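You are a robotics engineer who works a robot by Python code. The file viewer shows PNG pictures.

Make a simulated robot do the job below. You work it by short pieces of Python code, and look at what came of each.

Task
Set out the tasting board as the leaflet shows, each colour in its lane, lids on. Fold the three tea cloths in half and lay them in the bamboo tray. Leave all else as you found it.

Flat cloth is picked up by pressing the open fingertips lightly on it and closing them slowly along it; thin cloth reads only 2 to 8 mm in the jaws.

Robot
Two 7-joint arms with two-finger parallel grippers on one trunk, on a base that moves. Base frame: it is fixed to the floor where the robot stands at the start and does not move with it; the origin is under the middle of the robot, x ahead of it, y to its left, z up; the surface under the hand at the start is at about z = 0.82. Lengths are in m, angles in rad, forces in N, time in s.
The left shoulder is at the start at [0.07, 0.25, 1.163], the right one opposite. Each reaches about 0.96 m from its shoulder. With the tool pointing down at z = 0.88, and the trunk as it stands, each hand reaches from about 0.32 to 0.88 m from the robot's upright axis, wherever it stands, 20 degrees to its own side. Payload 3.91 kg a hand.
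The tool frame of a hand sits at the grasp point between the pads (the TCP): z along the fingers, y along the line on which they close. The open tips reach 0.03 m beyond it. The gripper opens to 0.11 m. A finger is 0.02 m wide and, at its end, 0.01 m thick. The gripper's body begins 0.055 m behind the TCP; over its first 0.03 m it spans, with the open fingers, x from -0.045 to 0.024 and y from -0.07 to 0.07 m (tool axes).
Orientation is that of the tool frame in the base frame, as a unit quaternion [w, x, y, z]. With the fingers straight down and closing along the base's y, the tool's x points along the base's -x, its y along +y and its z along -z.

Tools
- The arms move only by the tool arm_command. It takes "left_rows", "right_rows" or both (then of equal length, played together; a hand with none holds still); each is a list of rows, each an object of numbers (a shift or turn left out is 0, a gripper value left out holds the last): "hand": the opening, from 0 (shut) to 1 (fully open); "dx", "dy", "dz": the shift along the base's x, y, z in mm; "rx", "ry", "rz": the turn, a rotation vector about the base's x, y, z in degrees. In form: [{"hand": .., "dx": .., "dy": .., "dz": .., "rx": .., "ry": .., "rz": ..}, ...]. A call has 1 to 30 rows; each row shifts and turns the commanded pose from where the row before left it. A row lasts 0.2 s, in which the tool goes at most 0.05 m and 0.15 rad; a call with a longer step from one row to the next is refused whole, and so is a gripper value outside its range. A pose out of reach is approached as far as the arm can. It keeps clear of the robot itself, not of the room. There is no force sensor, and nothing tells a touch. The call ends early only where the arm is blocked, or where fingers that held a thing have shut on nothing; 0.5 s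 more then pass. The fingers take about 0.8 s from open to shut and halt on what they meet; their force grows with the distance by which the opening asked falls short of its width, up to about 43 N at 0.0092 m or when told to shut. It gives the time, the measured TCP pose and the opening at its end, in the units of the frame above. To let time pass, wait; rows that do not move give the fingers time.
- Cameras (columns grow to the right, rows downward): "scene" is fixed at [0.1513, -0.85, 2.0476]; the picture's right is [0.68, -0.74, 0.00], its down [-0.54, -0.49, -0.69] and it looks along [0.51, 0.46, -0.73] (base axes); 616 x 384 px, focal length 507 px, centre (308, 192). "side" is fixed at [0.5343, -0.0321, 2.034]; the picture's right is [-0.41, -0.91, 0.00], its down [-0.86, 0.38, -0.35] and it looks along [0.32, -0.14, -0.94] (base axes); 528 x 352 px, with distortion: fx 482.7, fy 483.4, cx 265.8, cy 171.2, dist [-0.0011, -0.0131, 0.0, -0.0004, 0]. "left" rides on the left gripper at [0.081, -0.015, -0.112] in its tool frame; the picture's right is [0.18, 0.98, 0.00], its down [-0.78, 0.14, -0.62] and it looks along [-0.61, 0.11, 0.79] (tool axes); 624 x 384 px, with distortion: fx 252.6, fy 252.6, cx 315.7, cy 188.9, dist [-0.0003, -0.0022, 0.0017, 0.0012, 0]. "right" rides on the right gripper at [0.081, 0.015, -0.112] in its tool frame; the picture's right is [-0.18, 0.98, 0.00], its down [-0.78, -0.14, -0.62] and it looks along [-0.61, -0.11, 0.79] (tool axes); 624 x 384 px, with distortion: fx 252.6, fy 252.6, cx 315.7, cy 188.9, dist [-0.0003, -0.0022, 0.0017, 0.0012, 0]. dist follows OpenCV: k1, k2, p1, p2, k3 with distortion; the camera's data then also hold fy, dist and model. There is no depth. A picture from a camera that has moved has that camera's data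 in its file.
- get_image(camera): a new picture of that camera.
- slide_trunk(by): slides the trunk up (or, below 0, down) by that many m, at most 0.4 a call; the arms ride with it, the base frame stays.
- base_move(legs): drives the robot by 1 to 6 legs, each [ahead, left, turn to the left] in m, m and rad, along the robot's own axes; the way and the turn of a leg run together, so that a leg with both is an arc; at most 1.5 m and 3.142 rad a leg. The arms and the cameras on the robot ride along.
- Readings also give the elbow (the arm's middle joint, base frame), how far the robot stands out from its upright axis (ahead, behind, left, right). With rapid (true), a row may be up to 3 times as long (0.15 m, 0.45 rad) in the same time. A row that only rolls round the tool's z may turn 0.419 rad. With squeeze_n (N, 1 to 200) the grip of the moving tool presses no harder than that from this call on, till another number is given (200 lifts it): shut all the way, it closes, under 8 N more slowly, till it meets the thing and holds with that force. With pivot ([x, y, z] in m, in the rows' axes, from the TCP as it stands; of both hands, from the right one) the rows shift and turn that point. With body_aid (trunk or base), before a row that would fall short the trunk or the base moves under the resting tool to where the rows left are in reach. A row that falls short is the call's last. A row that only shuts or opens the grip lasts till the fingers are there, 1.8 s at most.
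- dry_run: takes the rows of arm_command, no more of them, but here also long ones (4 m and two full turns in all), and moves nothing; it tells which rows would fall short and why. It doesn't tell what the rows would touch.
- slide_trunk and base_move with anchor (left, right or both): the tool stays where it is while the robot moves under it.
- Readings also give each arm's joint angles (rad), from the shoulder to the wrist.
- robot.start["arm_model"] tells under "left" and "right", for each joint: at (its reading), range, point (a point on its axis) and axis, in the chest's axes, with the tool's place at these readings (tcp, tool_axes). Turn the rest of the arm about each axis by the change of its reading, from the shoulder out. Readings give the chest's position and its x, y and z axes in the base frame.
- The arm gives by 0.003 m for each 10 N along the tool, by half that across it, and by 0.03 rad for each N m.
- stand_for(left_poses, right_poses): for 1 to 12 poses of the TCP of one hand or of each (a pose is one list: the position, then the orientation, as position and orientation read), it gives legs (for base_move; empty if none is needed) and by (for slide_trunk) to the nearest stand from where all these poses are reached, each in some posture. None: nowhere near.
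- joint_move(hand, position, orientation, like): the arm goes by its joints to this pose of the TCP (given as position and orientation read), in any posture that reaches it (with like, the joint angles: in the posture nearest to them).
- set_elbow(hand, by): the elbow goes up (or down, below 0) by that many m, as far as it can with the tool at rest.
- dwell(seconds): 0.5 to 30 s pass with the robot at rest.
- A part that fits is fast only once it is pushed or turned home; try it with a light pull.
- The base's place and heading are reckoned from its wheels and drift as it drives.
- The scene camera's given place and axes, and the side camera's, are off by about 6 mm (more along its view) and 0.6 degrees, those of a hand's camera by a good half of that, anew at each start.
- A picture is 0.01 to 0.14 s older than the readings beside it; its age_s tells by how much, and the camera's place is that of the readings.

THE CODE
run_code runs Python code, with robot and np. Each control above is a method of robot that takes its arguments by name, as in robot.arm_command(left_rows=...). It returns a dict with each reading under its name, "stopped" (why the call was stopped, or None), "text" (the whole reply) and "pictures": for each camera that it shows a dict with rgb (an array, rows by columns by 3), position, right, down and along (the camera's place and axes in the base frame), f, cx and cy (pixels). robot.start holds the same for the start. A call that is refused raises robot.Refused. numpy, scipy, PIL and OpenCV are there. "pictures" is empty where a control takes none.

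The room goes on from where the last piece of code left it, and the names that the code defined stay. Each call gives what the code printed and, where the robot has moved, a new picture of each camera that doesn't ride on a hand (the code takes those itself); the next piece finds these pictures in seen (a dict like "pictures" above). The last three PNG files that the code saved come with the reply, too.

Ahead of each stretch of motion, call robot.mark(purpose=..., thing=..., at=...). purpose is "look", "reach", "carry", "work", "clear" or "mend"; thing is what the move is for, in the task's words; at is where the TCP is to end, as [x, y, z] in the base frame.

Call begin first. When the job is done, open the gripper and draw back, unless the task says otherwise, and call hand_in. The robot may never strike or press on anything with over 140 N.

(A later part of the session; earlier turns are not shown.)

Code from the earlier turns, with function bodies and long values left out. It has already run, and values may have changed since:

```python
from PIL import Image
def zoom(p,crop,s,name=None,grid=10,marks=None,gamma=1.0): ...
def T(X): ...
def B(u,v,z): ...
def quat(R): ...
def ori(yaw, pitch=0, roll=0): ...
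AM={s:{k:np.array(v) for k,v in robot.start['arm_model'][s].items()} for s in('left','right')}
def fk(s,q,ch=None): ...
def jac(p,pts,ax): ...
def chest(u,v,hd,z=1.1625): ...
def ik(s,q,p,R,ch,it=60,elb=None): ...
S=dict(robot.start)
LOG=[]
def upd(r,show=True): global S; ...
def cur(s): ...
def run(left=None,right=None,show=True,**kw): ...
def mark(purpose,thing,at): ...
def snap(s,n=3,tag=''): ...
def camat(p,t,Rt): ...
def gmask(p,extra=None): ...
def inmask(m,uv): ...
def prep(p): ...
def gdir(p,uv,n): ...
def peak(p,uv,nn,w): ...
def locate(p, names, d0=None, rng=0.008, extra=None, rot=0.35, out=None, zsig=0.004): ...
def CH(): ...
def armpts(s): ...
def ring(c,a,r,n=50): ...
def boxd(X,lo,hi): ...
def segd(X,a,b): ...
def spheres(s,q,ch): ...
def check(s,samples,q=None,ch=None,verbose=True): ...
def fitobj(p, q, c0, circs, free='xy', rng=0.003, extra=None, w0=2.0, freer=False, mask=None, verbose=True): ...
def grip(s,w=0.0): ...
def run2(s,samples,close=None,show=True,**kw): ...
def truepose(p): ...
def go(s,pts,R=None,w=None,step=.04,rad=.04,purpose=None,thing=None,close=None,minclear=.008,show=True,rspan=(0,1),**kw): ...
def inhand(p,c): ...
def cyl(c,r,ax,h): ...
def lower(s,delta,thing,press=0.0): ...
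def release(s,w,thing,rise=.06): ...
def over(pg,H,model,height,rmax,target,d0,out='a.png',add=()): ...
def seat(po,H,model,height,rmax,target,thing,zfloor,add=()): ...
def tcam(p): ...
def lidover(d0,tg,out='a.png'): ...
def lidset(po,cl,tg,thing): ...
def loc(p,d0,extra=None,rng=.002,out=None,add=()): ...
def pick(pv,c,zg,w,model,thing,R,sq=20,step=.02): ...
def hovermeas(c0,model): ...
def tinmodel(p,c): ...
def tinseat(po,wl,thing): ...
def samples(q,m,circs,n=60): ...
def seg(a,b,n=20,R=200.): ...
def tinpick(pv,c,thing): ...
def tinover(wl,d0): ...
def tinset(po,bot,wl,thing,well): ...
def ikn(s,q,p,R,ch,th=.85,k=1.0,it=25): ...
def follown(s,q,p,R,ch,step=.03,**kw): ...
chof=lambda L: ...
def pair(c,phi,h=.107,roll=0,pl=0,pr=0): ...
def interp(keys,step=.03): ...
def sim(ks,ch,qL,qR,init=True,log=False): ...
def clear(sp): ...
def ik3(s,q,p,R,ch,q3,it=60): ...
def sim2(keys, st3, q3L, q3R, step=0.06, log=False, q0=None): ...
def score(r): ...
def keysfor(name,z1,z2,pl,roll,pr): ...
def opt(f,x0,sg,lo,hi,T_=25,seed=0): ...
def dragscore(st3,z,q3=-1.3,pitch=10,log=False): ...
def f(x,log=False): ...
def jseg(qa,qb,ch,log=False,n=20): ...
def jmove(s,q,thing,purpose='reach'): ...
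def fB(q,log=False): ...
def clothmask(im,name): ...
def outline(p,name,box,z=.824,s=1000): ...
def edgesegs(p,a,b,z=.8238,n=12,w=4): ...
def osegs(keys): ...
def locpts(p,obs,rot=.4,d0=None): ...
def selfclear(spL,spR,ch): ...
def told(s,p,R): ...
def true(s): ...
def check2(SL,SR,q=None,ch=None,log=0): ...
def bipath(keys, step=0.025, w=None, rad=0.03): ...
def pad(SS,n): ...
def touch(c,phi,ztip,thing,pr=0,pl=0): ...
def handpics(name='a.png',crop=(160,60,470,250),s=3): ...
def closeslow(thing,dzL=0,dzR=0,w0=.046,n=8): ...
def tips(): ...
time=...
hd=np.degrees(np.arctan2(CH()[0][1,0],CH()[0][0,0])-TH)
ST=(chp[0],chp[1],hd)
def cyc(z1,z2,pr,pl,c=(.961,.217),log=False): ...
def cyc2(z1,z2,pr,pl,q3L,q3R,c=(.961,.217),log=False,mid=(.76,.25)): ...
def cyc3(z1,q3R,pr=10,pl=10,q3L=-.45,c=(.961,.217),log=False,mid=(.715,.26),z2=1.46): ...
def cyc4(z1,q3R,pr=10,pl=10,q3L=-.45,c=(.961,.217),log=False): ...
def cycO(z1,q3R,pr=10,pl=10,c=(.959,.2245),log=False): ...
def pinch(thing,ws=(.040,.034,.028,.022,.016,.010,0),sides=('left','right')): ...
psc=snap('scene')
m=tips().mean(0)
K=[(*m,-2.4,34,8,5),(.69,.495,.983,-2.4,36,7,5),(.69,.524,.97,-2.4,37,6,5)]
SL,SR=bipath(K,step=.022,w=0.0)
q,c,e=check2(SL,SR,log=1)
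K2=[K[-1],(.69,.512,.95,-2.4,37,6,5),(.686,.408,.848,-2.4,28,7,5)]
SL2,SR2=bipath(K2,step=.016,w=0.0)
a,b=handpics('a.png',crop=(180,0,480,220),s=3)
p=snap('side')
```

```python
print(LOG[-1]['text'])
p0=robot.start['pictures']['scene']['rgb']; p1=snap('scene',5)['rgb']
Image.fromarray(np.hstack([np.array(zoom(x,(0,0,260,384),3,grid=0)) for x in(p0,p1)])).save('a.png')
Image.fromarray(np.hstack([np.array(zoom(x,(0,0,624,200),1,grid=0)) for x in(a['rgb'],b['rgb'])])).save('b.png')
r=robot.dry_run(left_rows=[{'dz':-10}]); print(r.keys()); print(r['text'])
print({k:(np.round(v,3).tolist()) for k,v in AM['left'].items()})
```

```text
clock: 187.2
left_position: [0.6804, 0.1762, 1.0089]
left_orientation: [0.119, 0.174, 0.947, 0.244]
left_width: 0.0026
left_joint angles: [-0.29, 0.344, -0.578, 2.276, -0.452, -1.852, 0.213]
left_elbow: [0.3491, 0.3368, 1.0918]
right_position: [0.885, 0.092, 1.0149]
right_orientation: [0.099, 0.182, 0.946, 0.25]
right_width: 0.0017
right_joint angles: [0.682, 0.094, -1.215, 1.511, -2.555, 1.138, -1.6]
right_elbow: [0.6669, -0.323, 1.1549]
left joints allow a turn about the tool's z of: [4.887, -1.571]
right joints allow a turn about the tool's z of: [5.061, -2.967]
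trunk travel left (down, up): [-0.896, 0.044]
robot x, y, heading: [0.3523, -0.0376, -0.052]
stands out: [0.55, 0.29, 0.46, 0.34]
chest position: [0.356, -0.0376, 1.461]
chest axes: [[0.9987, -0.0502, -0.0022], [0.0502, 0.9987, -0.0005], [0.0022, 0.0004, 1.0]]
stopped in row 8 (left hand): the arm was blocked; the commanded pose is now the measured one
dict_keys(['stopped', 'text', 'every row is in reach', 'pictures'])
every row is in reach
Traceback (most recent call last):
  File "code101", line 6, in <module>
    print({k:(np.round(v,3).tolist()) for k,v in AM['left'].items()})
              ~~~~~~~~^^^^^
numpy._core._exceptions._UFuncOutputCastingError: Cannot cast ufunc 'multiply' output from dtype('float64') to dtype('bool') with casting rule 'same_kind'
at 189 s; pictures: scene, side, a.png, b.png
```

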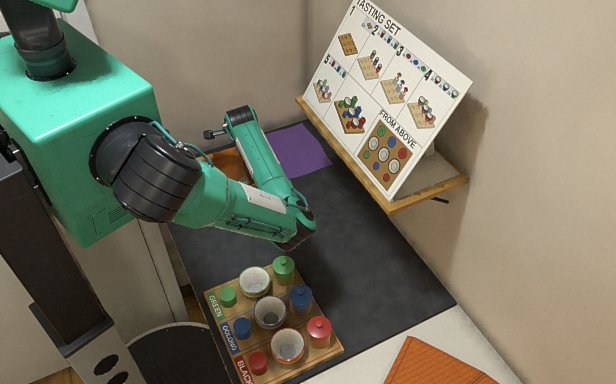

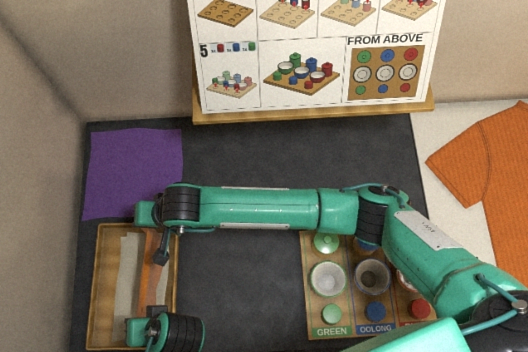

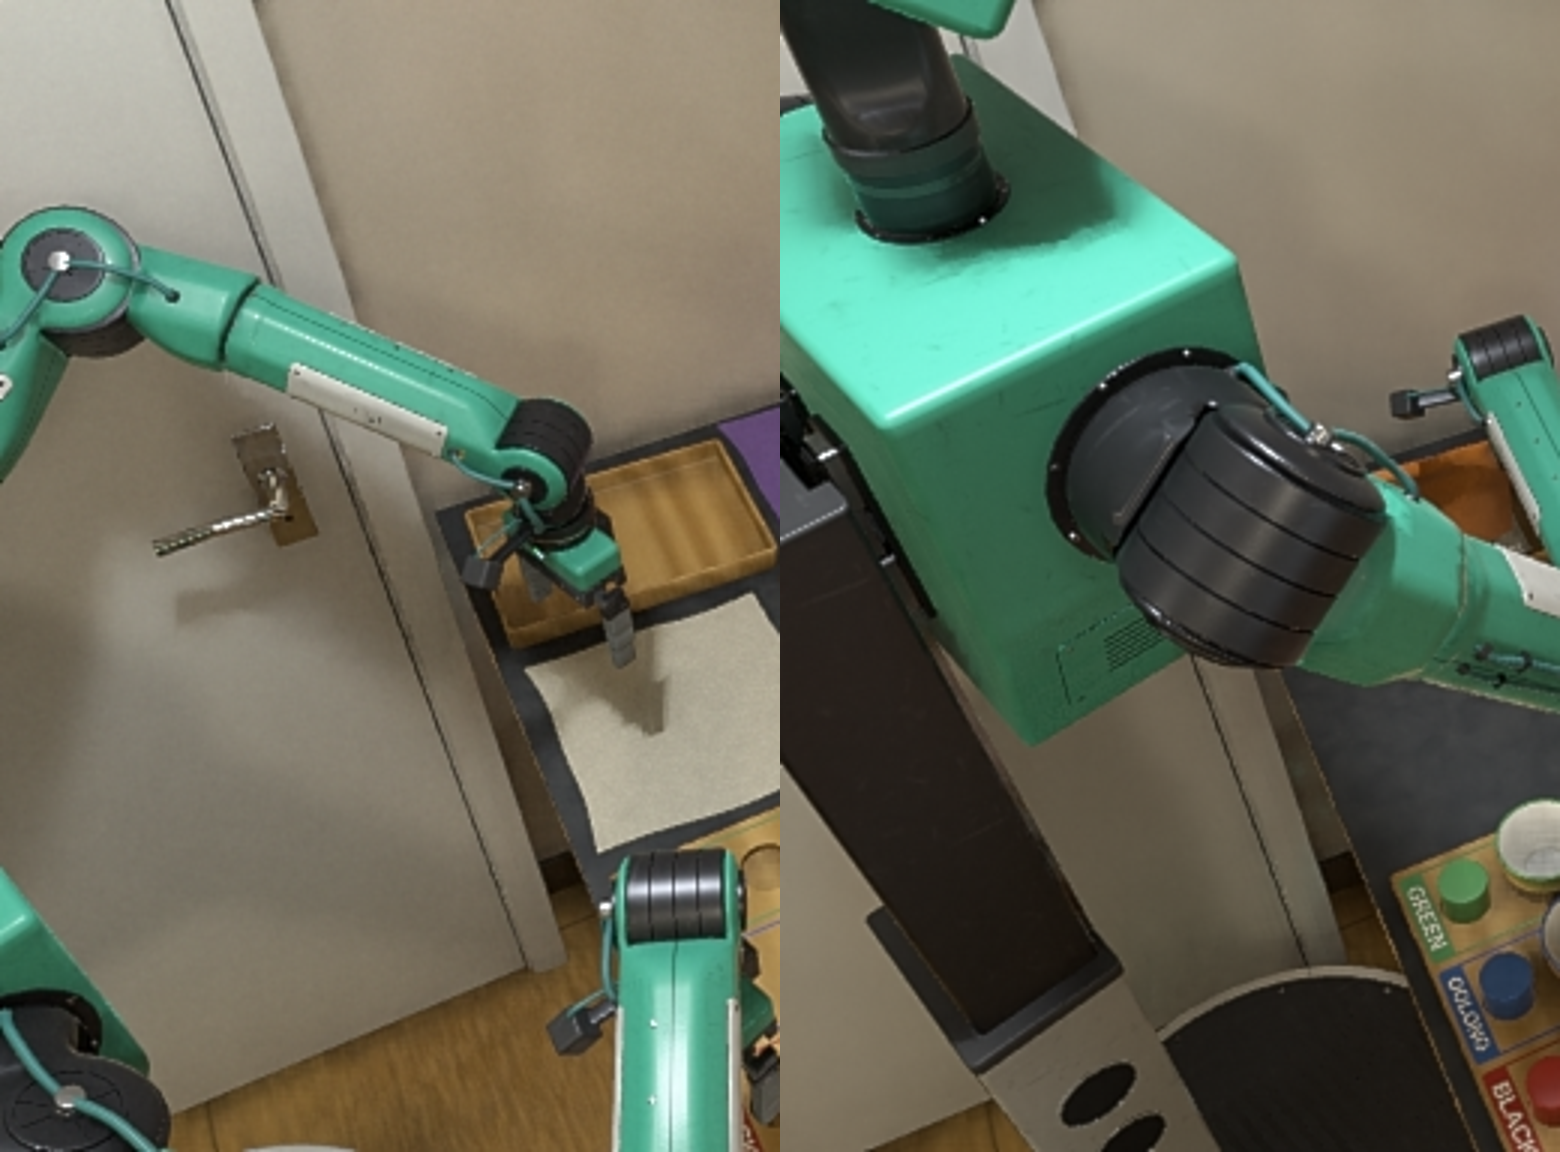

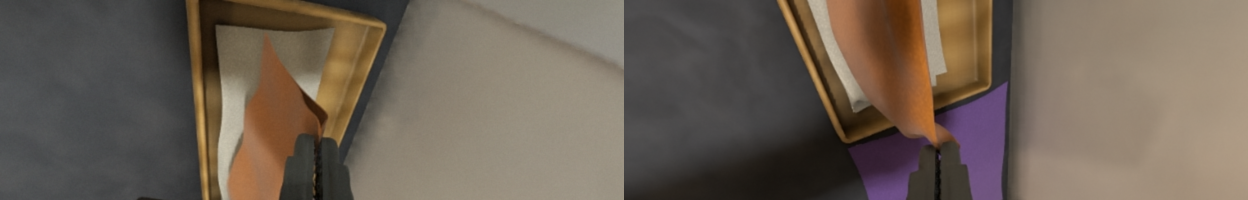

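```python
L=[l for l in LOG if 'left_joint angles' in l][-14:]
for i,l in enumerate(L):
    e=T(np.array(l['left_elbow'])); d=e[:2]-T(np.array(l['chest position']))[:2]; h=np.radians(hd)
    print(i,l['clock'],np.round(l['left_joint angles'],2),e.round(3),'left coord',round(-d[0]*np.sin(h)+d[1]*np.cos(h),3),l['stands out'],np.round(l['right_joint angles'],2))
def replay(s,l0,samples,mode):
    ch=(np.array(l0['chest axes']).T,np.array(l0['chest position'])); q=np.array(l0[s+'_joint angles']); off=np.array(l0[s+'_position'])-fk(s,q,ch)[0]; tr=[]
    for p,R,_ in samples:
        q,e,er,pts=(ik(s,q,p-off,R,ch,it=25) if mode==0 else ikn(s,q,p-off,R,ch)); tr.append(T(pts[3]).round(3))
    return q,tr
K6=[(.9597,.2238,.8288,-.4,0,10,10),(.9557,.2238,.86,-.4,0,10,10),(.925,.2245,.89,-.5,0,10,10),(.87,.226,.912,-.6,0,10,10),(.79,.235,.927,-1,2,10,9),(.72,.255,.935,-1.6,6,10,7)]
K7=[(.7194,.2556,.9933,-2.,6,10,7),(.697,.30,.993,-2.2,16,10,6),(.688,.37,.992,-2.4,27,9,5),(.688,.45,.99,-2.4,34,8,5)]
for Kx,l0 in((K6,L[-4]),(K7,L[-2])):
    A,Bq=bipath(Kx,step=.01)
    for mode in(0,1):
        q,tr=replay('left',l0,A,mode); q2,_=replay('right',l0,Bq,mode); print(l0['clock'],mode,q.round(2),tr[-5],tr[-1],q2.round(2))
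```

```text
0 146.3 [-0.46 -0.09 -0.43  1.88 -0.26 -1.5   0.02] [0.194 0.256 1.091] left coord 0.205 [0.5, 0.29, 0.31, 0.41] [ 0.92  0.26 -1.82  1.43 -2.22  1.13 -1.39]
1 149.4 [-0.46 -0.09 -0.43  1.88 -0.26 -1.5   0.02] [0.194 0.256 1.091] left coord 0.205 [0.5, 0.29, 0.31, 0.41] [ 0.92  0.26 -1.81  1.43 -2.22  1.13 -1.39]
2 151.5 [-0.52 -0.06 -0.55  2.29 -0.46 -1.7   0.  ] [0.167 0.26  1.102] left coord 0.217 [0.51, 0.29, 0.31, 0.43] [ 1.08  0.34 -1.7   1.74 -2.14  1.24 -1.3 ]
3 156.8 [-0.41  0.26 -0.14  2.2  -0.36 -1.53 -0.09] [0.175 0.401 1.091] left coord 0.345 [0.6, 0.29, 0.42, 0.32] [ 0.99 -0.16 -1.59  1.02 -2.16  0.78 -1.51]
4 161.2 [-0.44  0.09 -0.33  1.92 -0.55 -1.36  0.1 ] [0.179 0.328 1.087] left coord 0.278 [0.56, 0.29, 0.34, 0.32] [ 0.84  0.04 -1.67  1.12 -2.25  0.7  -1.52]
5 164.3 [-0.36 -0.09 -0.4   2.11 -0.34 -1.63 -0.06] [0.23  0.267 1.077] left coord 0.205 [0.58, 0.29, 0.31, 0.4] [ 1.07  0.24 -1.72  1.48 -2.22  1.18 -1.39]
6 165.4 [-0.36 -0.09 -0.4   2.12 -0.34 -1.63 -0.06] [0.232 0.268 1.076] left coord 0.205 [0.58, 0.29, 0.31, 0.39] [ 0.74  0.21 -1.26  1.48 -2.5   1.43 -1.65]
7 166.7 [-0.36 -0.09 -0.4   2.11 -0.34 -1.63 -0.05] [0.23  0.268 1.022] left coord 0.206 [0.58, 0.29, 0.31, 0.39] [ 0.74  0.21 -1.26  1.48 -2.51  1.43 -1.65]
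8 168.8 [ 0.22 -0.14 -0.53  1.47 -0.04 -1.56  0.23] [0.451 0.316 1.019] left coord 0.185 [0.76, 0.29, 0.32, 0.36] [ 0.95  0.1  -1.22  0.76 -2.36  1.19 -2.14]
9 170.0 [ 0.21 -0.14 -0.53  1.43 -0.05 -1.51  0.23] [0.45  0.315 1.019] left coord 0.184 [0.76, 0.29, 0.32, 0.35] [ 0.94  0.08 -1.22  0.69 -2.36  1.14 -2.15]
10 177.6 [ 0.22 -0.14 -0.53  1.43 -0.04 -1.51  0.22] [0.45  0.315 1.019] left coord 0.184 [0.76, 0.29, 0.32, 0.35] [ 0.94  0.08 -1.22  0.69 -2.36  1.14 -2.15]
11 180.7 [-0.24  0.13 -0.68  2.26 -0.22 -1.86  0.27] [0.245 0.359 1.009] left coord 0.288 [0.54, 0.29, 0.37, 0.42] [ 0.76  0.29 -1.25  1.7  -2.47  1.57 -1.58]
12 182.9 [-0.24  0.13 -0.68  2.25 -0.22 -1.86  0.27] [0.246 0.36  1.072] left coord 0.287 [0.55, 0.29, 0.37, 0.42] [ 0.76  0.29 -1.25  1.7  -2.47  1.57 -1.59]
13 187.2 [-0.29  0.34 -0.58  2.28 -0.45 -1.85  0.21] [0.208 0.438 1.092] left coord 0.374 [0.55, 0.29, 0.46, 0.34] [ 0.68  0.09 -1.22  1.51 -2.56  1.14 -1.6 ]
177.6 0 [-0.24  0.12 -0.68  2.26 -0.22 -1.87  0.27] [0.274 0.349 1.005] [0.248 0.36  1.009] [ 0.77  0.29 -1.25  1.7  -2.46  1.57 -1.58]
177.6 1 [-0.44 -0.19 -0.47  2.26 -0.46 -1.74 -0.11] [0.247 0.233 1.027] [0.217 0.222 1.039] [ 0.79  0.3  -1.28  1.7  -2.44  1.55 -1.56]
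182.9 0 [-0.26  0.45 -0.57  2.26 -0.4  -1.85  0.26] [0.212 0.465 1.098] [0.21  0.481 1.104] [ 0.68  0.02 -1.2   1.41 -2.56  1.05 -1.63]
182.9 1 [-0.42  0.12 -0.32  2.26 -0.61 -1.67 -0.08] [0.183 0.332 1.091] [0.183 0.347 1.09 ] [ 0.87  0.07 -1.46  1.41 -2.44  0.92 -1.43]
at 189 s; pictures: none, as the robot has not moved
```

```python
qL=np.array(S['left_joint angles']); pp,RR,pts,ax=fk('left',qL,CH()); z0=pts[3][2]
q=qL.copy()
for k in range(26):
    p_,R_,pts,ax=fk('left',q,CH()); n=np.linalg.svd(jac(p_,pts,ax))[2][-1]; n*=-np.sign(n[1])
    q=ik('left',q+.05*n,pp,RR,CH(),it=20)[0]; pt=fk('left',q,CH())[2]
    sp=spheres('left',q,CH()); print(q.round(2),T(pt[3]).round(3),round(pt[3][2]-z0,4),round(selfclear(sp,spheres('right',np.array(S['right_joint angles']),CH()),CH())['body'],3))
```

```text
[-0.31  0.32 -0.56  2.28 -0.47 -1.84  0.19] [0.203 0.43  1.09 ] -0.0011 0.044
[-0.32  0.3  -0.54  2.28 -0.49 -1.82  0.16] [0.2   0.42  1.089] -0.0021 0.044
[-0.34  0.27 -0.52  2.28 -0.51 -1.81  0.13] [0.197 0.409 1.089] -0.0028 0.044
[-0.35  0.25 -0.5   2.28 -0.52 -1.8   0.1 ] [0.194 0.398 1.088] -0.0033 0.044
[-0.36  0.22 -0.48  2.28 -0.54 -1.78  0.08] [0.192 0.387 1.088] -0.0036 0.044
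[-0.38  0.2  -0.46  2.28 -0.56 -1.76  0.05] [0.19  0.376 1.088] -0.0037 0.044
[-0.39  0.17 -0.44  2.28 -0.58 -1.75  0.02] [0.188 0.365 1.088] -0.0036 0.044
[-0.4   0.14 -0.42  2.28 -0.59 -1.73 -0.  ] [0.186 0.354 1.088] -0.0032 0.044
[-0.41  0.12 -0.4   2.28 -0.61 -1.71 -0.03] [0.185 0.342 1.089] -0.0026 0.044
[-0.43  0.09 -0.39  2.28 -0.62 -1.69 -0.06] [0.184 0.331 1.09 ] -0.0017 0.044
[-0.44  0.06 -0.37  2.28 -0.64 -1.67 -0.08] [0.183 0.319 1.091] -0.0007 0.044
[-0.45  0.03 -0.35  2.28 -0.65 -1.65 -0.11] [0.182 0.307 1.092] 0.0007 0.043
[-0.46  0.   -0.33  2.28 -0.67 -1.63 -0.14] [0.182 0.296 1.094] 0.0023 0.039
[-0.47 -0.03 -0.32  2.28 -0.68 -1.61 -0.16] [0.183 0.284 1.095] 0.0041 0.034
[-0.48 -0.06 -0.3   2.28 -0.69 -1.59 -0.19] [0.183 0.272 1.098] 0.0062 0.029
[-0.49 -0.09 -0.28  2.28 -0.71 -1.57 -0.21] [0.184 0.26  1.1  ] 0.0086 0.025
[-0.5  -0.12 -0.27  2.28 -0.72 -1.55 -0.24] [0.185 0.248 1.103] 0.0111 0.02
[-0.5  -0.15 -0.25  2.28 -0.73 -1.53 -0.26] [0.187 0.237 1.105] 0.014 0.015
[-0.51 -0.18 -0.23  2.28 -0.74 -1.5  -0.29] [0.189 0.225 1.108] 0.0171 0.01
[-0.52 -0.21 -0.22  2.28 -0.75 -1.48 -0.31] [0.191 0.214 1.112] 0.0204 0.0
[-0.52 -0.24 -0.2   2.28 -0.76 -1.46 -0.34] [0.194 0.202 1.115] 0.024 -0.012
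[-0.53 -0.27 -0.19  2.28 -0.77 -1.43 -0.36] [0.197 0.191 1.119] 0.0278 -0.023
[-0.54 -0.3  -0.17  2.28 -0.78 -1.41 -0.39] [0.2   0.18  1.123] 0.0318 -0.035
[-0.54 -0.33 -0.15  2.28 -0.79 -1.39 -0.41] [0.204 0.169 1.127] 0.0361 -0.046
[-0.55 -0.36 -0.14  2.28 -0.8  -1.36 -0.43] [0.208 0.158 1.132] 0.0406 -0.058
[-0.55 -0.38 -0.13  2.28 -0.8  -1.35 -0.45] [0.211 0.152 1.135] 0.0435 -0.065
at 189 s; pictures: none, as the robot has not moved
```

```python
ikn_old=ikn
def ikn(s,q,p,R,ch,it=25,**kw):
    q,e,er,pts=ik(s,q,p,R,ch,it=it)
    if s=='left':
        for j in range(4):   # the upper arm is kept off the trunk
            if q[1]>=-.14: break
            pp,RR,pts,ax=fk(s,q,ch); n=np.linalg.svd(jac(pp,pts,ax))[2][-1]
            q=q+n*np.clip((-.139-q[1])/n[1],-.1,.1); q,e,er,pts=ik(s,q,p,R,ch,it=it)
    return q,e,er,pts
spheres_old=spheres
def spheres(s,q,ch):
    o=spheres_old(s,q,ch)
    if s=='left': o[7,3]=.085; o[6,3]=.065; o[8,3]=.06
    return o
m=tips().mean(0)
for q3 in(-.46,-.38,-.33,-.29):
    q1,_=ik3('left',qL,pp,RR,CH(),q3)
    dev=[]
    for t in(.25,.5,.75):
        p_,R_,_,_=fk('left',qL+t*(q1-qL),CH()); dev.append((T(p_+.03*R_[:,2]-pp-.03*RR[:,2])*1000).round(1))
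    print('q3',q3,q1.round(2),T(fk('left',q1,CH())[2][3]).round(3),'stray',dev[1])
    for roll,pl in((32,8),(37,8),(37,12)):
        K=[(*m,-2.2,30,8.5,5),(.69,.48,.987,-2.4,roll-1,pl,5),(.69,.524,.97,-2.4,roll,pl,5)]
        SL,SR=bipath(K,step=.022,w=0.0); q,c,e=check2(SL,SR,q=(q1,np.array(S['right_joint angles'])))
```

```text
tips [[0.5797, 0.4166, 0.9914], [0.7963, 0.4084, 0.9908]] mid [0.688  0.4125 0.9911] phi -2.17 half 0.1084
q3 -0.46 [-0.38  0.2  -0.46  2.28 -0.56 -1.76  0.05] [0.19  0.377 1.088] stray [ 1.7 -1.4  0.4]
check2 n 6 err 0.0 jlim 0.22 {'Ldoor': -0.002, 'Lhandle': -0.001, 'body': 0.012} elbows [0.18 0.44 1.1 ] [0.71 0.04 1.18]
check2 n 6 err 0.0 jlim 0.24 {'Ldoor': -0.002, 'Lhandle': -0.001, 'body': 0.016} elbows [0.18 0.44 1.1 ] [0.71 0.03 1.17]
check2 n 6 err 0.0 jlim 0.24 {'Ldoor': -0.003, 'Lhandle': 0.01, 'body': 0.016} elbows [0.17 0.44 1.11] [0.71 0.03 1.17]
q3 -0.38 [-0.43  0.08 -0.38  2.28 -0.63 -1.69 -0.07] [0.183 0.327 1.09 ] stray [ 5.3 -4.   1.1]
check2 n 6 err 0.0 jlim 0.22 {'Ldoor': 0.036, 'Lhandle': 0.014, 'body': 0.012} elbows [0.18 0.39 1.09] [0.71 0.04 1.18]
check2 n 6 err 0.0 jlim 0.24 {'Ldoor': 0.038, 'Lhandle': 0.016, 'body': 0.016} elbows [0.18 0.39 1.09] [0.71 0.03 1.17]
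check2 n 6 err 0.0 jlim 0.24 {'Ldoor': 0.03, 'Lhandle': 0.026, 'body': 0.016} elbows [0.17 0.39 1.1 ] [0.71 0.03 1.17]
q3 -0.33 [-0.46 -0.   -0.33  2.28 -0.67 -1.63 -0.14] [0.182 0.293 1.094] stray [ 8.6 -6.1  1.9]
check2 n 6 err 0.0 jlim 0.22 {'Ldoor': 0.036, 'Lhandle': 0.033, 'body': 0.012} elbows [0.19 0.36 1.09] [0.71 0.04 1.18]
check2 n 6 err 0.0 jlim 0.24 {'Ldoor': 0.038, 'Lhandle': 0.036, 'body': 0.016} elbows [0.18 0.35 1.09] [0.71 0.03 1.17]
check2 n 6 err 0.0 jlim 0.24 {'Ldoor': 0.03, 'Lhandle': 0.045, 'body': 0.016} elbows [0.17 0.36 1.09] [0.71 0.03 1.17]
q3 -0.29 [-0.48 -0.07 -0.29  2.28 -0.7  -1.58 -0.2 ] [0.184 0.265 1.099] stray [11.8 -8.   2.8]
check2 n 6 err 0.0 jlim 0.22 {'Ldoor': 0.036, 'body': 0.012} elbows [0.19 0.33 1.09] [0.71 0.04 1.18]
check2 n 6 err 0.0 jlim 0.24 {'Ldoor': 0.038, 'body': 0.016} elbows [0.19 0.33 1.09] [0.71 0.03 1.17]
check2 n 6 err 0.0 jlim 0.24 {'Ldoor': 0.03, 'body': 0.016} elbows [0.18 0.33 1.09] [0.71 0.03 1.17]
at 189 s; pictures: none, as the robot has not moved
```

```python
q1,_=ik3('left',qL,pp,RR,CH(),-.32)
p0,R0_=cur('left'); mark('mend','orange tea cloth (left elbow away from the door)',p0)
upd(robot.joint_move(hand='left',position=[float(x) for x in p0],orientation=quat(R0_),like=[float(x) for x in q1])); print(q1.round(2),S['stands out'])
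m=tips().mean(0)
time.sleep(.5)
a,b=handpics('a.png',crop=(180,0,480,220),s=3)
```

```text
left T [0.5746 0.4047 1.009 ] w 0.0026 q [-0.47 -0.03 -0.31  2.28 -0.68 -1.61 -0.17] elb [0.184 0.281 1.096]
right T [0.796  0.3977 1.0149] w 0.0017 q [ 0.68  0.09 -1.22  1.51 -2.56  1.14 -1.6 ] elb [ 0.738 -0.067  1.156]
t 190.9 base [0.3523, -0.0377, -0.052] chest z 1.4611
[-0.47 -0.02 -0.32  2.28 -0.68 -1.62 -0.16] [0.55, 0.29, 0.31, 0.34]
tips [[0.5795, 0.4167, 0.9915], [0.7965, 0.4083, 0.9908]] mid [0.688  0.4125 0.9911] phi -2.22 half 0.1085
at 192 s; pictures: scene, side, a.png
```

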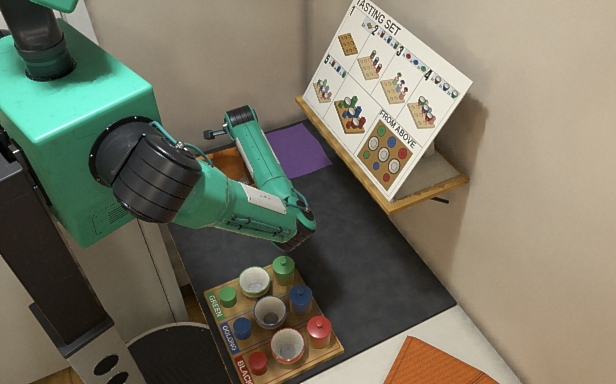

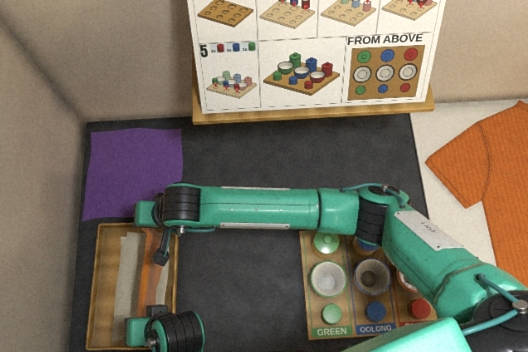

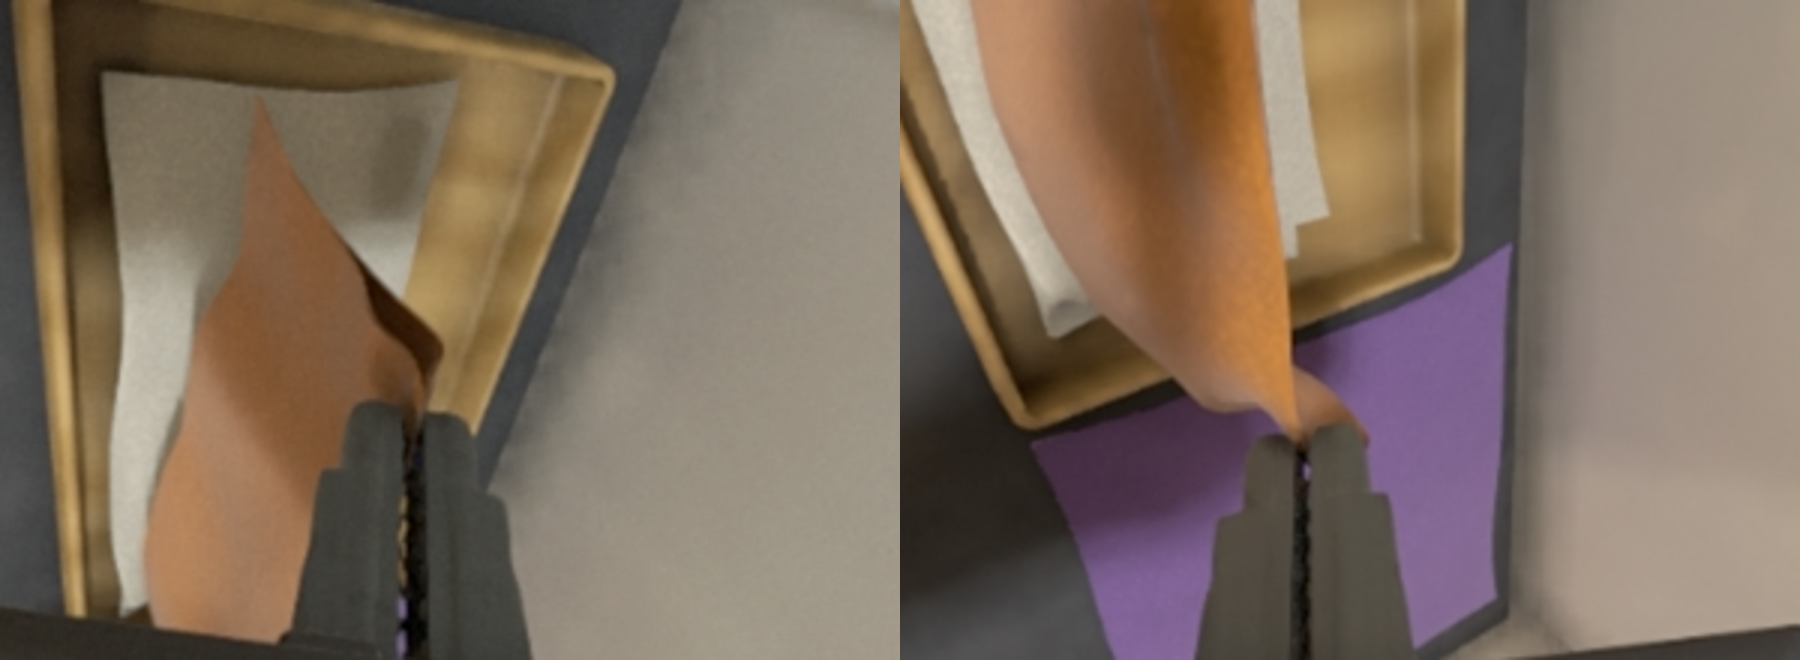

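```python
HH=.109
K=[(*m,-2.2,30,8.5,5),(.689,.49,.988,-2.4,33,8,5),(.69,.536,.975,-2.4,35,7,5)]
SL,SR=bipath(K,step=.026,w=0.0); q,c,e=check2(SL,SR,log=1)
K2=[K[-1],(.69,.531,.958,-2.4,35,7,5),(.686,.408,.85,-2.4,28,8,5)]
SL2,SR2=bipath(K2,step=.016,w=0.0); check2(SL2,SR2,q=q)
if c>.022:
    mark('carry','orange tea cloth',SR[-1][0]); run(left=SL,right=SR); tips(); print(S['stands out'])
    time.sleep(1.0)
    a,b=handpics('a.png',crop=(180,0,480,220),s=3)
    p=snap('side'); zoom(p,(60,160,280,352),5,'b.png')
```

```text
0 L [-0.5 -0.  -0.3  2.3 -0.6 -1.6 -0.2] [0.18 0.29 1.09] R [ 0.7  0.1 -1.2  1.5 -2.6  1.1 -1.6] [ 0.73 -0.05  1.16] {}
1 L [-0.4  0.  -0.2  2.3 -0.6 -1.6 -0.2] [0.19 0.31 1.09] R [ 0.7 -0.  -1.2  1.4 -2.6  1.1 -1.6] [ 0.73 -0.02  1.16] {'body': 0.032}
2 L [-0.4  0.1 -0.1  2.2 -0.5 -1.6 -0.2] [0.19 0.33 1.09] R [ 0.7 -0.1 -1.2  1.3 -2.6  1.  -1.6] [0.72 0.   1.17] {'body': 0.024}
3 L [-0.4  0.1 -0.1  2.2 -0.5 -1.6 -0.2] [0.19 0.34 1.09] R [ 0.7 -0.1 -1.2  1.2 -2.6  1.  -1.7] [0.72 0.03 1.17] {'body': 0.016}
4 L [-0.4  0.1 -0.1  2.2 -0.5 -1.5 -0.2] [0.19 0.35 1.09] R [ 0.7 -0.2 -1.2  1.1 -2.5  0.9 -1.7] [0.71 0.05 1.18] {'Ldoor': 0.029, 'Lhandle': 0.033, 'body': 0.011}
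check2 n 5 err 0.0 jlim 0.21 {'Ldoor': 0.029, 'Lhandle': 0.033, 'body': 0.011} elbows [0.19 0.35 1.09] [0.71 0.05 1.18]
check2 n 12 err 0.0001 jlim 0.21 {'Ldoor': 0.033, 'Lhandle': 0.037, 'body': 0.011} elbows [0.18 0.29 1.1 ] [ 0.7  -0.05  1.13]
left T [0.5773 0.5267 0.9912] w 0.0026 q [-0.39  0.11 -0.07  2.19 -0.49 -1.54 -0.24] elb [0.194 0.349 1.085]
right T [0.7988 0.5183 0.9978] w 0.0017 q [ 0.76 -0.18 -1.25  1.08 -2.53  0.92 -1.66] elb [0.719 0.043 1.183]
t 193.8 base [0.3523, -0.0377, -0.052] chest z 1.4601
tips [[0.5815, 0.5406, 0.9748], [0.7993, 0.5309, 0.975]] mid [0.6904 0.5358 0.9749] phi -2.56 half 0.109
[0.59, 0.29, 0.37, 0.32]
at 195 s; pictures: scene, side, a.png, b.png
```

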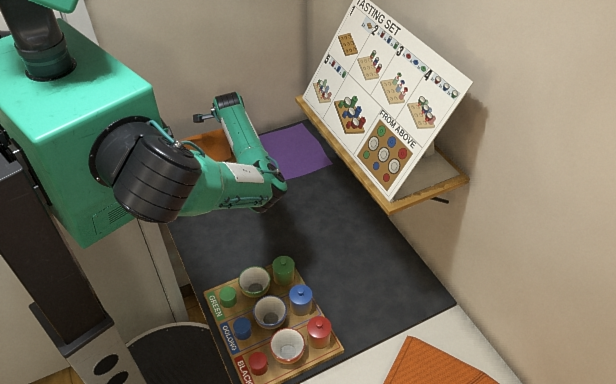

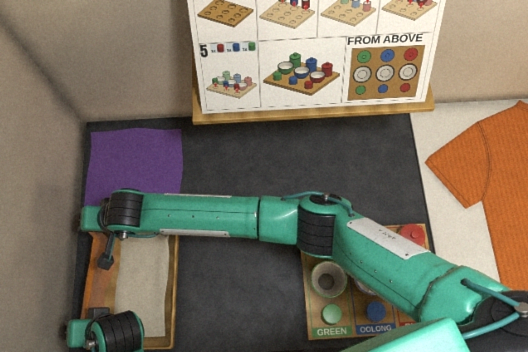

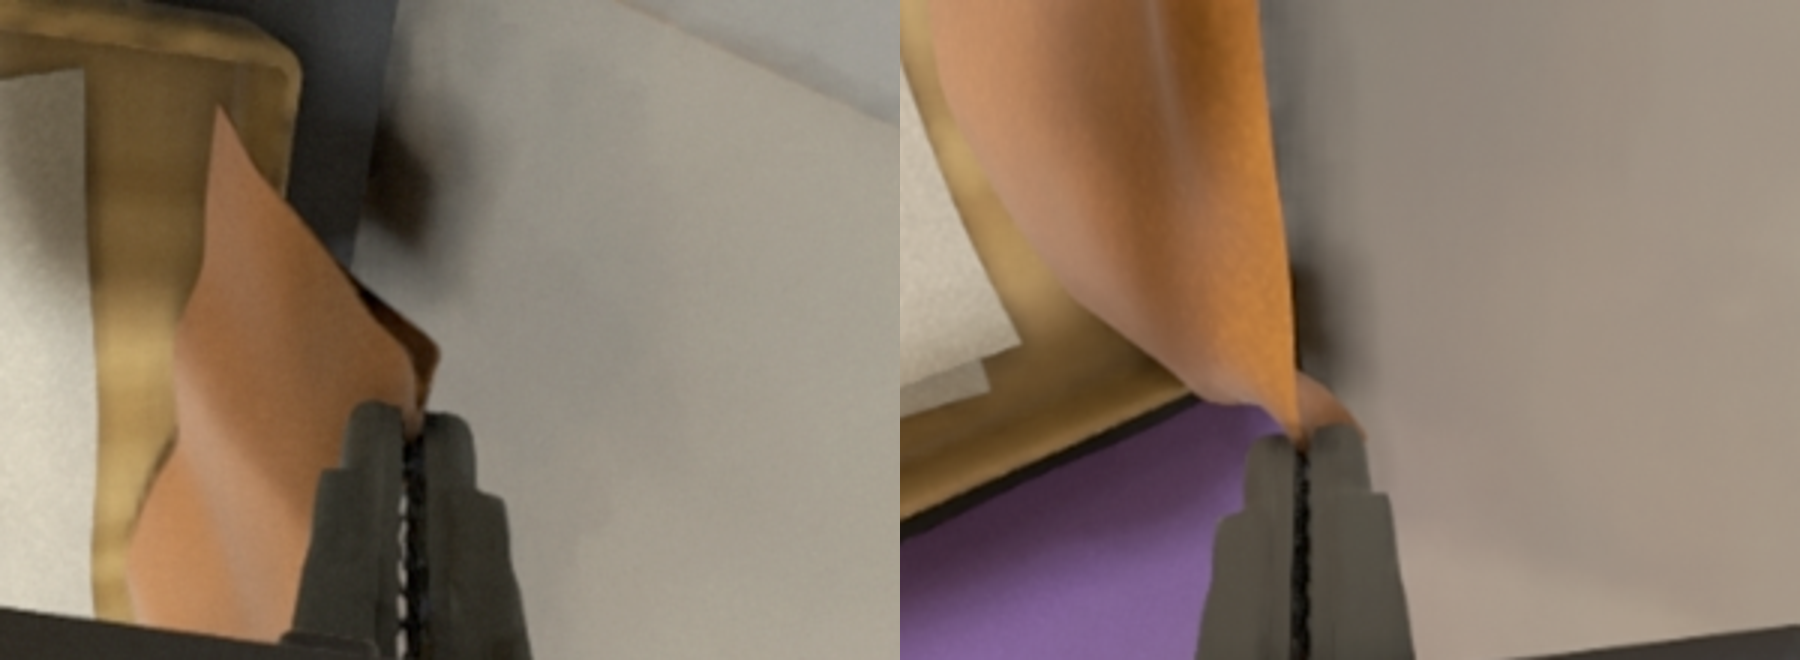

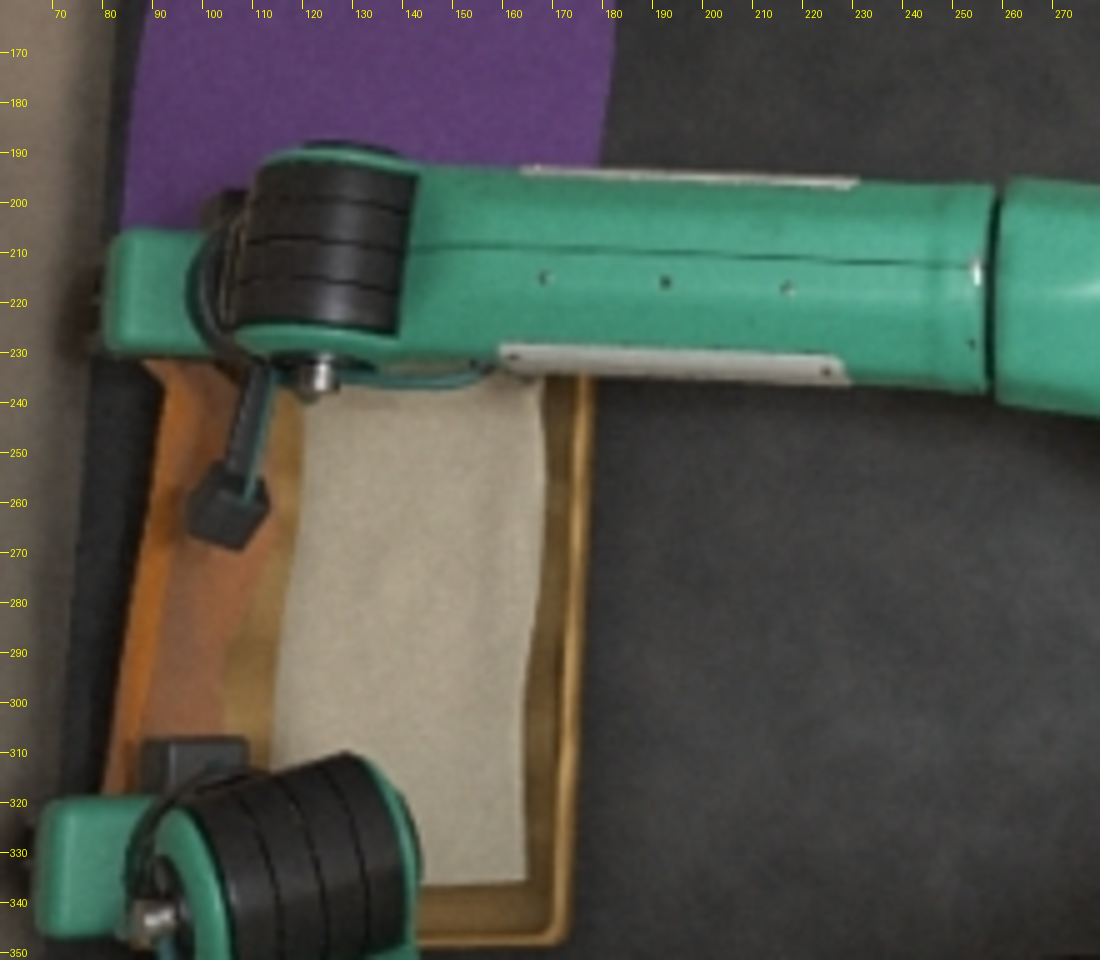

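```python
K2=[K[-1],(.69,.528,.957,-2.4,35,7,5),(.686,.411,.85,-2.4,28,8,5)]
SL2,SR2=bipath(K2,step=.016,w=0.0); q,c,e=check2(SL2,SR2)
mark('carry','orange tea cloth',SR2[-1][0]); run(left=SL2,right=SR2); tips()
time.sleep(.5)
a,b=handpics('a.png',crop=(160,0,520,230),s=3)
p=snap('side'); zoom(p,(60,180,280,352),5,'b.png')
```

```text
check2 n 12 err 0.0001 jlim 0.22 {'Ldoor': 0.034, 'Lhandle': 0.037, 'body': 0.013} elbows [0.18 0.29 1.1 ] [ 0.71 -0.04  1.14]
left T [0.5725 0.404  0.8686] w 0.0026 q [-0.48 -0.03 -0.24  1.92 -0.62 -1.29 -0.01] elb [0.181 0.283 1.097]
right T [0.7945 0.3963 0.875 ] w 0.0017 q [ 0.62  0.02 -1.32  1.16 -2.58  0.85 -1.68] elb [ 0.708 -0.047  1.138]
t 198.1 base [0.3523, -0.0377, -0.052] chest z 1.4611
tips [[0.5772, 0.4149, 0.8504], [0.795, 0.4059, 0.8503]] mid [0.6861 0.4104 0.8504] phi -2.38 half 0.109
at 198 s; pictures: scene, side, b.png
```

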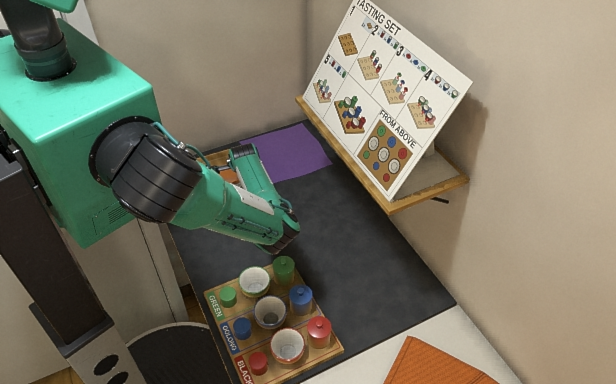

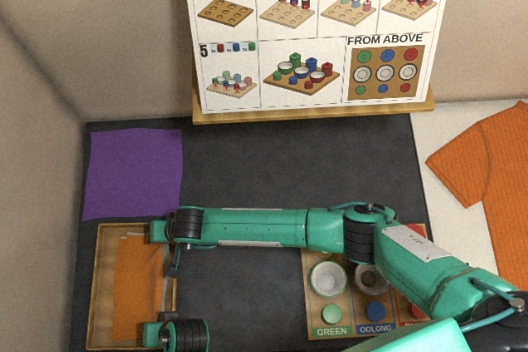

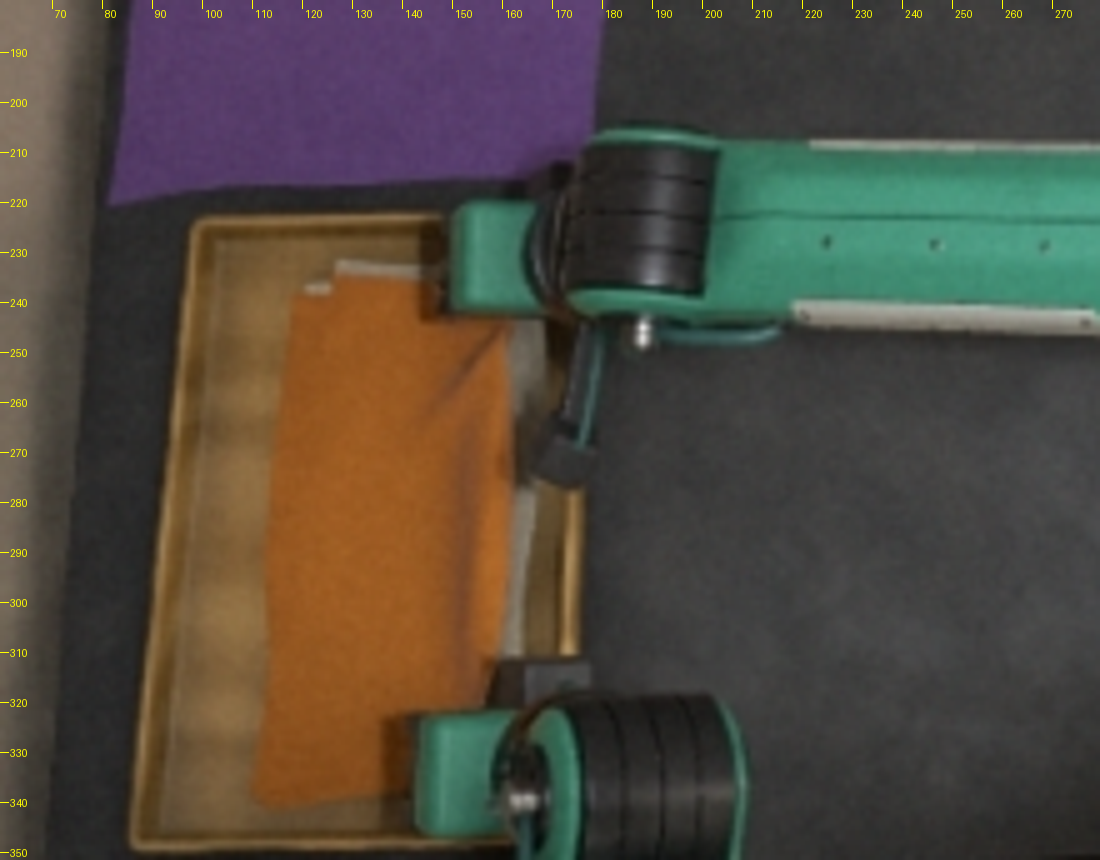

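```python
a,b=handpics('a.png',crop=(160,0,520,230),s=2)
qn=(np.array(S['left_joint angles']),np.array(S['right_joint angles']))
def simL(keys,q,step=.02,log=False):
    w={};out=[];err=0;qm=9
    for k in interp(keys,step):
        ch=chest(*ST,k[7]); (pL,RL),_=pair(k[:3],k[3],h=.1095,roll=k[4],pl=k[5],pr=k[6])
        q,e,er,pts=ikn('left',q,pL,RL,ch,it=10); err=max(err,e,.2*er); sp=spheres('left',q,ch); qm=min(qm,2.01+q[5],2.51-q[3])
        for n,v in clear(sp).items(): w[n]=min(w.get(n,9),v)
        out.append(T(pts[3]))
        if log: print(np.round(k,2),q.round(2),T(pts[3]).round(3))
    return q,np.array(out),w,err,qm
for c in((.975,.22),(.975,.26)):
  for pl in(0,10,20,30):
    for zb in(.88,.935):
        z1=1.40; z2=z1+.993-zb if zb>.9 else 1.50
        K=[(.686,.41,.85,-2.4,28,8,5,1.461),(.686,.385,.897,-2.4,27,8,5,1.461),(.74,.30,.94,-2,8,min(pl,12),5,1.461),(.74,.30,.88,-2,8,min(pl,12),5,z1),(*c,.86,-.5,0,pl,10,z1),(*c,.829,-.5,0,pl,10,z1),
           (c[0]-.03,c[1],.88,-.5,0,pl,10,z1),(.85,c[1],min(zb,.915),-1,0,pl,10,z1),(.72,.27,zb,-2,8,min(pl,20),7,z1),(.72,.27,zb+z2-z1,-2,8,min(pl,20),7,z2),(.689,.42,.99,-2.4,28,min(pl,12),5,z2),(.69,.534,.978,-2.4,35,7,5,z2)]
        q,o,w,err,qm=simL(K,qn[0]); print(c,pl,zb,'elbow',o[-1].round(3),'err',round(err,4),'jl',round(qm,2),{k:round(v,3) for k,v in w.items() if v<.04})
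```

```text
(0.975, 0.22) 0 0.88 elbow [0.221 0.574 1.188] err 0.0 jl 0.05 {'wall': -0.027, 'door': -0.085, 'handle': -0.047}
(0.975, 0.22) 0 0.935 elbow [0.349 0.702 1.269] err 0.0001 jl 0.02 {'wall': -0.155, 'door': -0.085, 'handle': -0.054}
(0.975, 0.22) 10 0.88 elbow [0.203 0.534 1.169] err 0.0 jl 0.25 {'wall': 0.013, 'door': -0.085, 'handle': -0.026}
(0.975, 0.22) 10 0.935 elbow [0.208 0.546 1.132] err 0.0 jl 0.1 {'wall': 0.001, 'door': -0.085, 'handle': -0.049}
(0.975, 0.22) 20 0.88 elbow [0.191 0.491 1.153] err 0.0 jl 0.29 {'door': -0.056, 'handle': 0.01}
(0.975, 0.22) 20 0.935 elbow [0.196 0.501 1.114] err 0.0 jl 0.18 {'door': -0.066, 'handle': -0.016}
(0.975, 0.22) 30 0.88 elbow [0.185 0.454 1.143] err 0.0 jl 0.29 {'door': -0.019, 'handle': 0.029}
(0.975, 0.22) 30 0.935 elbow [0.19  0.461 1.101] err 0.0 jl 0.18 {'door': -0.026, 'handle': -0.008}
(0.975, 0.26) 0 0.88 elbow [0.204 0.536 1.17 ] err 0.0 jl 0.07 {'wall': 0.011, 'door': -0.085, 'handle': -0.012}
(0.975, 0.26) 0 0.935 elbow [0.349 0.702 1.269] err 0.0001 jl 0.02 {'wall': -0.155, 'door': -0.085, 'handle': -0.066}
(0.975, 0.26) 10 0.88 elbow [0.192 0.496 1.155] err 0.0 jl 0.28 {'door': -0.061, 'handle': 0.012}
(0.975, 0.26) 10 0.935 elbow [0.198 0.51  1.117] err 0.0 jl 0.13 {'wall': 0.037, 'door': -0.075, 'handle': -0.032}
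(0.975, 0.26) 20 0.88 elbow [0.185 0.452 1.142] err 0.0 jl 0.29 {'door': -0.017, 'handle': 0.029}
(0.975, 0.26) 20 0.935 elbow [0.191 0.465 1.102] err 0.0 jl 0.18 {'door': -0.03, 'handle': -0.008}
(0.975, 0.26) 30 0.88 elbow [0.184 0.418 1.135] err 0.0001 jl 0.29 {'door': 0.017, 'handle': 0.028}
(0.975, 0.26) 30 0.935 elbow [0.189 0.427 1.093] err 0.0001 jl 0.18 {'door': 0.008, 'handle': -0.008}
at 198 s; pictures: a.png
```

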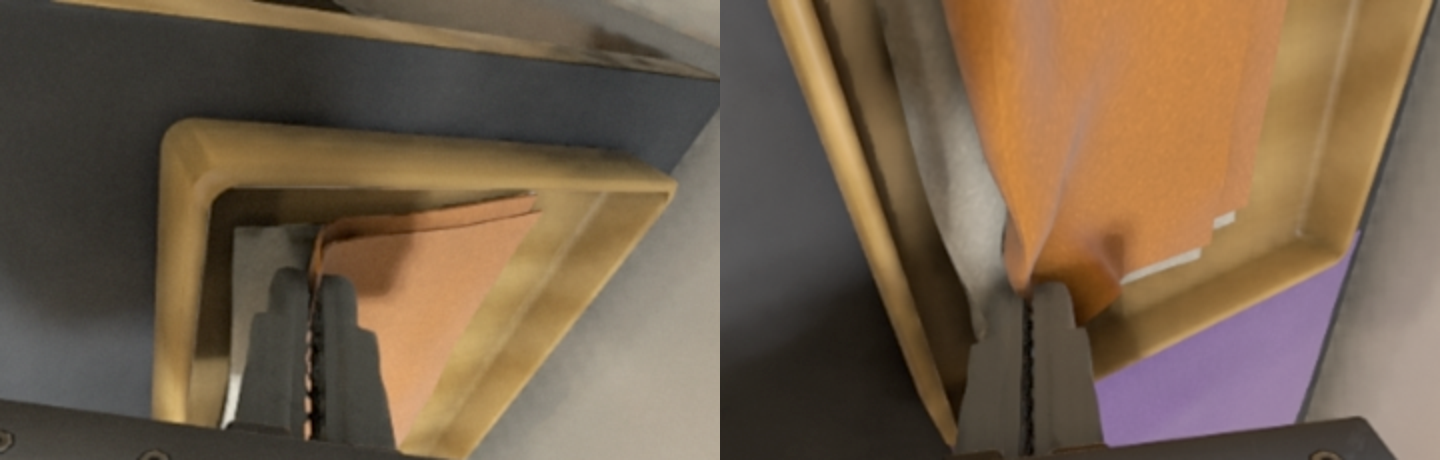

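```python
def tip_pose(c,R): return B(*c)-.03*R[:,2],R
def simR(keys,q,step=.02,log=False):
    # keys: u,v,z tip, yaw,pitch,roll, chest z
    w={};err=0;qm=9;jl=9; lo,hi=AM['right']['range'].T; K=np.array(keys,float); sc=np.array([1,1,1,.002,.002,.002,1])
    for k0,k1 in zip(K[:-1],K[1:]):
        n=max(1,int(np.ceil(np.linalg.norm((k1-k0)*sc)/step)))
        for t in np.linspace(0,1,n+1)[1:]:
            k=k0+t*(k1-k0); ch=chest(*ST,k[6]); p,R=tip_pose(k[:3],ori(*k[3:6]))
            q,e,er,pts=ik('right',q,p,R,ch,it=12); err=max(err,e,.2*er); qm=min(qm,q[3]); jl=min(jl,(q-lo).min(),(hi-q).min())
            c=clear(spheres('right',q,ch))
            for n_,v in c.items(): w[n_]=min(w.get(n_,9),v)
        if log: print(k.round(3),q.round(2),T(pts[3]).round(3),{n_:round(v,3) for n_,v in c.items() if v<.04})
    print('err',round(err,4),'q4min',round(qm,2),'jl',round(jl,2),{k:round(v,3) for k,v in w.items() if v<.045},q.round(2)); return q
for z1 in(1.40,1.37):
  for pt in(-15,-25):
    K=[(.795,.406,.85,-2.4,5,28,1.461),(.795,.383,.897,-2.4,5,27,1.461),(.87,.37,.94,-35,-5,20,1.461),(.87,.37,.94-1.461+z1+.02,-35,-5,20,z1),(.96,.385,.87,-85,pt,3,z1),(.985,.388,.85,-91,pt,0,z1),(.985,.388,.83,-91,pt,0,z1),
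       (.975,.2,.83,-91,pt,0,z1),(.957,.113,.83,-91,pt,0,z1),(.957,.113,.865,-88,pt,0,z1),(1.01,.17,.87,-40,0,0,z1),(1.068,.212,.85,-.5,10,0,z1),(1.068,.212,.829,-.5,10,0,z1)]
    print(z1,pt); simR(K,qn[1],log=(z1==1.40 and pt==-15))
```

```text
1.4 -15
[ 0.795  0.383  0.897 -2.4    5.    27.     1.461] [ 0.64  0.12 -1.3   1.36 -2.55  1.   -1.63] [ 0.725 -0.08   1.145] {}
[  0.87    0.37    0.94  -35.     -5.     20.      1.461] [ 0.67  0.06 -1.09  1.3  -2.57  1.23 -1.21] [ 0.732 -0.056  1.155] {}
[  0.87    0.37    0.899 -35.     -5.     20.      1.4  ] [ 0.68  0.07 -1.09  1.34 -2.56  1.28 -1.19] [ 0.737 -0.057  1.097] {}
[  0.96    0.385   0.87  -85.    -15.      3.      1.4  ] [ 0.79 -0.14 -0.81  0.79 -2.54  1.24 -0.71] [0.739 0.03  1.134] {}
[  0.985   0.388   0.85  -91.    -15.      0.      1.4  ] [ 0.88 -0.23 -0.76  0.48 -2.5   1.13 -0.75] [0.747 0.066 1.168] {}
[  0.985   0.388   0.83  -91.    -15.      0.      1.4  ] [ 0.92 -0.28 -0.74  0.33 -2.48  1.05 -0.81] [0.745 0.084 1.182] {}
[  0.975   0.2     0.83  -91.    -15.      0.      1.4  ] [ 0.57  0.21 -0.72  1.17 -2.45  1.32 -0.73] [ 0.723 -0.127  1.079] {}
[  0.957   0.113   0.83  -91.    -15.      0.      1.4  ] [ 0.45  0.39 -0.67  1.38 -2.39  1.35 -0.75] [ 0.697 -0.207  1.071] {}
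[  0.957   0.113   0.865 -88.    -15.      0.      1.4  ] [ 0.47  0.42 -0.66  1.45 -2.36  1.42 -0.77] [ 0.706 -0.214  1.078] {}
[  1.01   0.17   0.87 -40.     0.     0.     1.4 ] [ 0.79  0.25 -0.97  1.09 -2.38  1.49 -1.5 ] [ 0.784 -0.12   1.135] {}
[ 1.068  0.212  0.85  -0.5   10.     0.     1.4  ] [ 0.91  0.13 -1.14  0.81 -2.4   1.24 -2.17] [ 0.801 -0.063  1.164] {}
[ 1.068  0.212  0.829 -0.5   10.     0.     1.4  ] [ 0.9   0.1  -1.14  0.73 -2.41  1.18 -2.19] [ 0.796 -0.051  1.161] {}
err 0.0001 q4min 0.33 jl 0.12 {'strut': 0.042} [ 0.9   0.1  -1.14  0.73 -2.41  1.18 -2.19]
1.4 -25
err 0.0 q4min 0.56 jl 0.23 {'strut': 0.042} [ 0.9   0.1  -1.15  0.73 -2.4   1.18 -2.19]
1.37 -15
err 0.0 q4min 0.54 jl 0.19 {'strut': 0.042} [ 0.91  0.14 -1.13  0.84 -2.4   1.26 -2.16]
1.37 -25
err 0.0 q4min 0.7 jl 0.27 {'strut': 0.042} [ 0.92  0.15 -1.14  0.84 -2.4   1.26 -2.16]
at 198 s; pictures: none, as the robot has not moved
```

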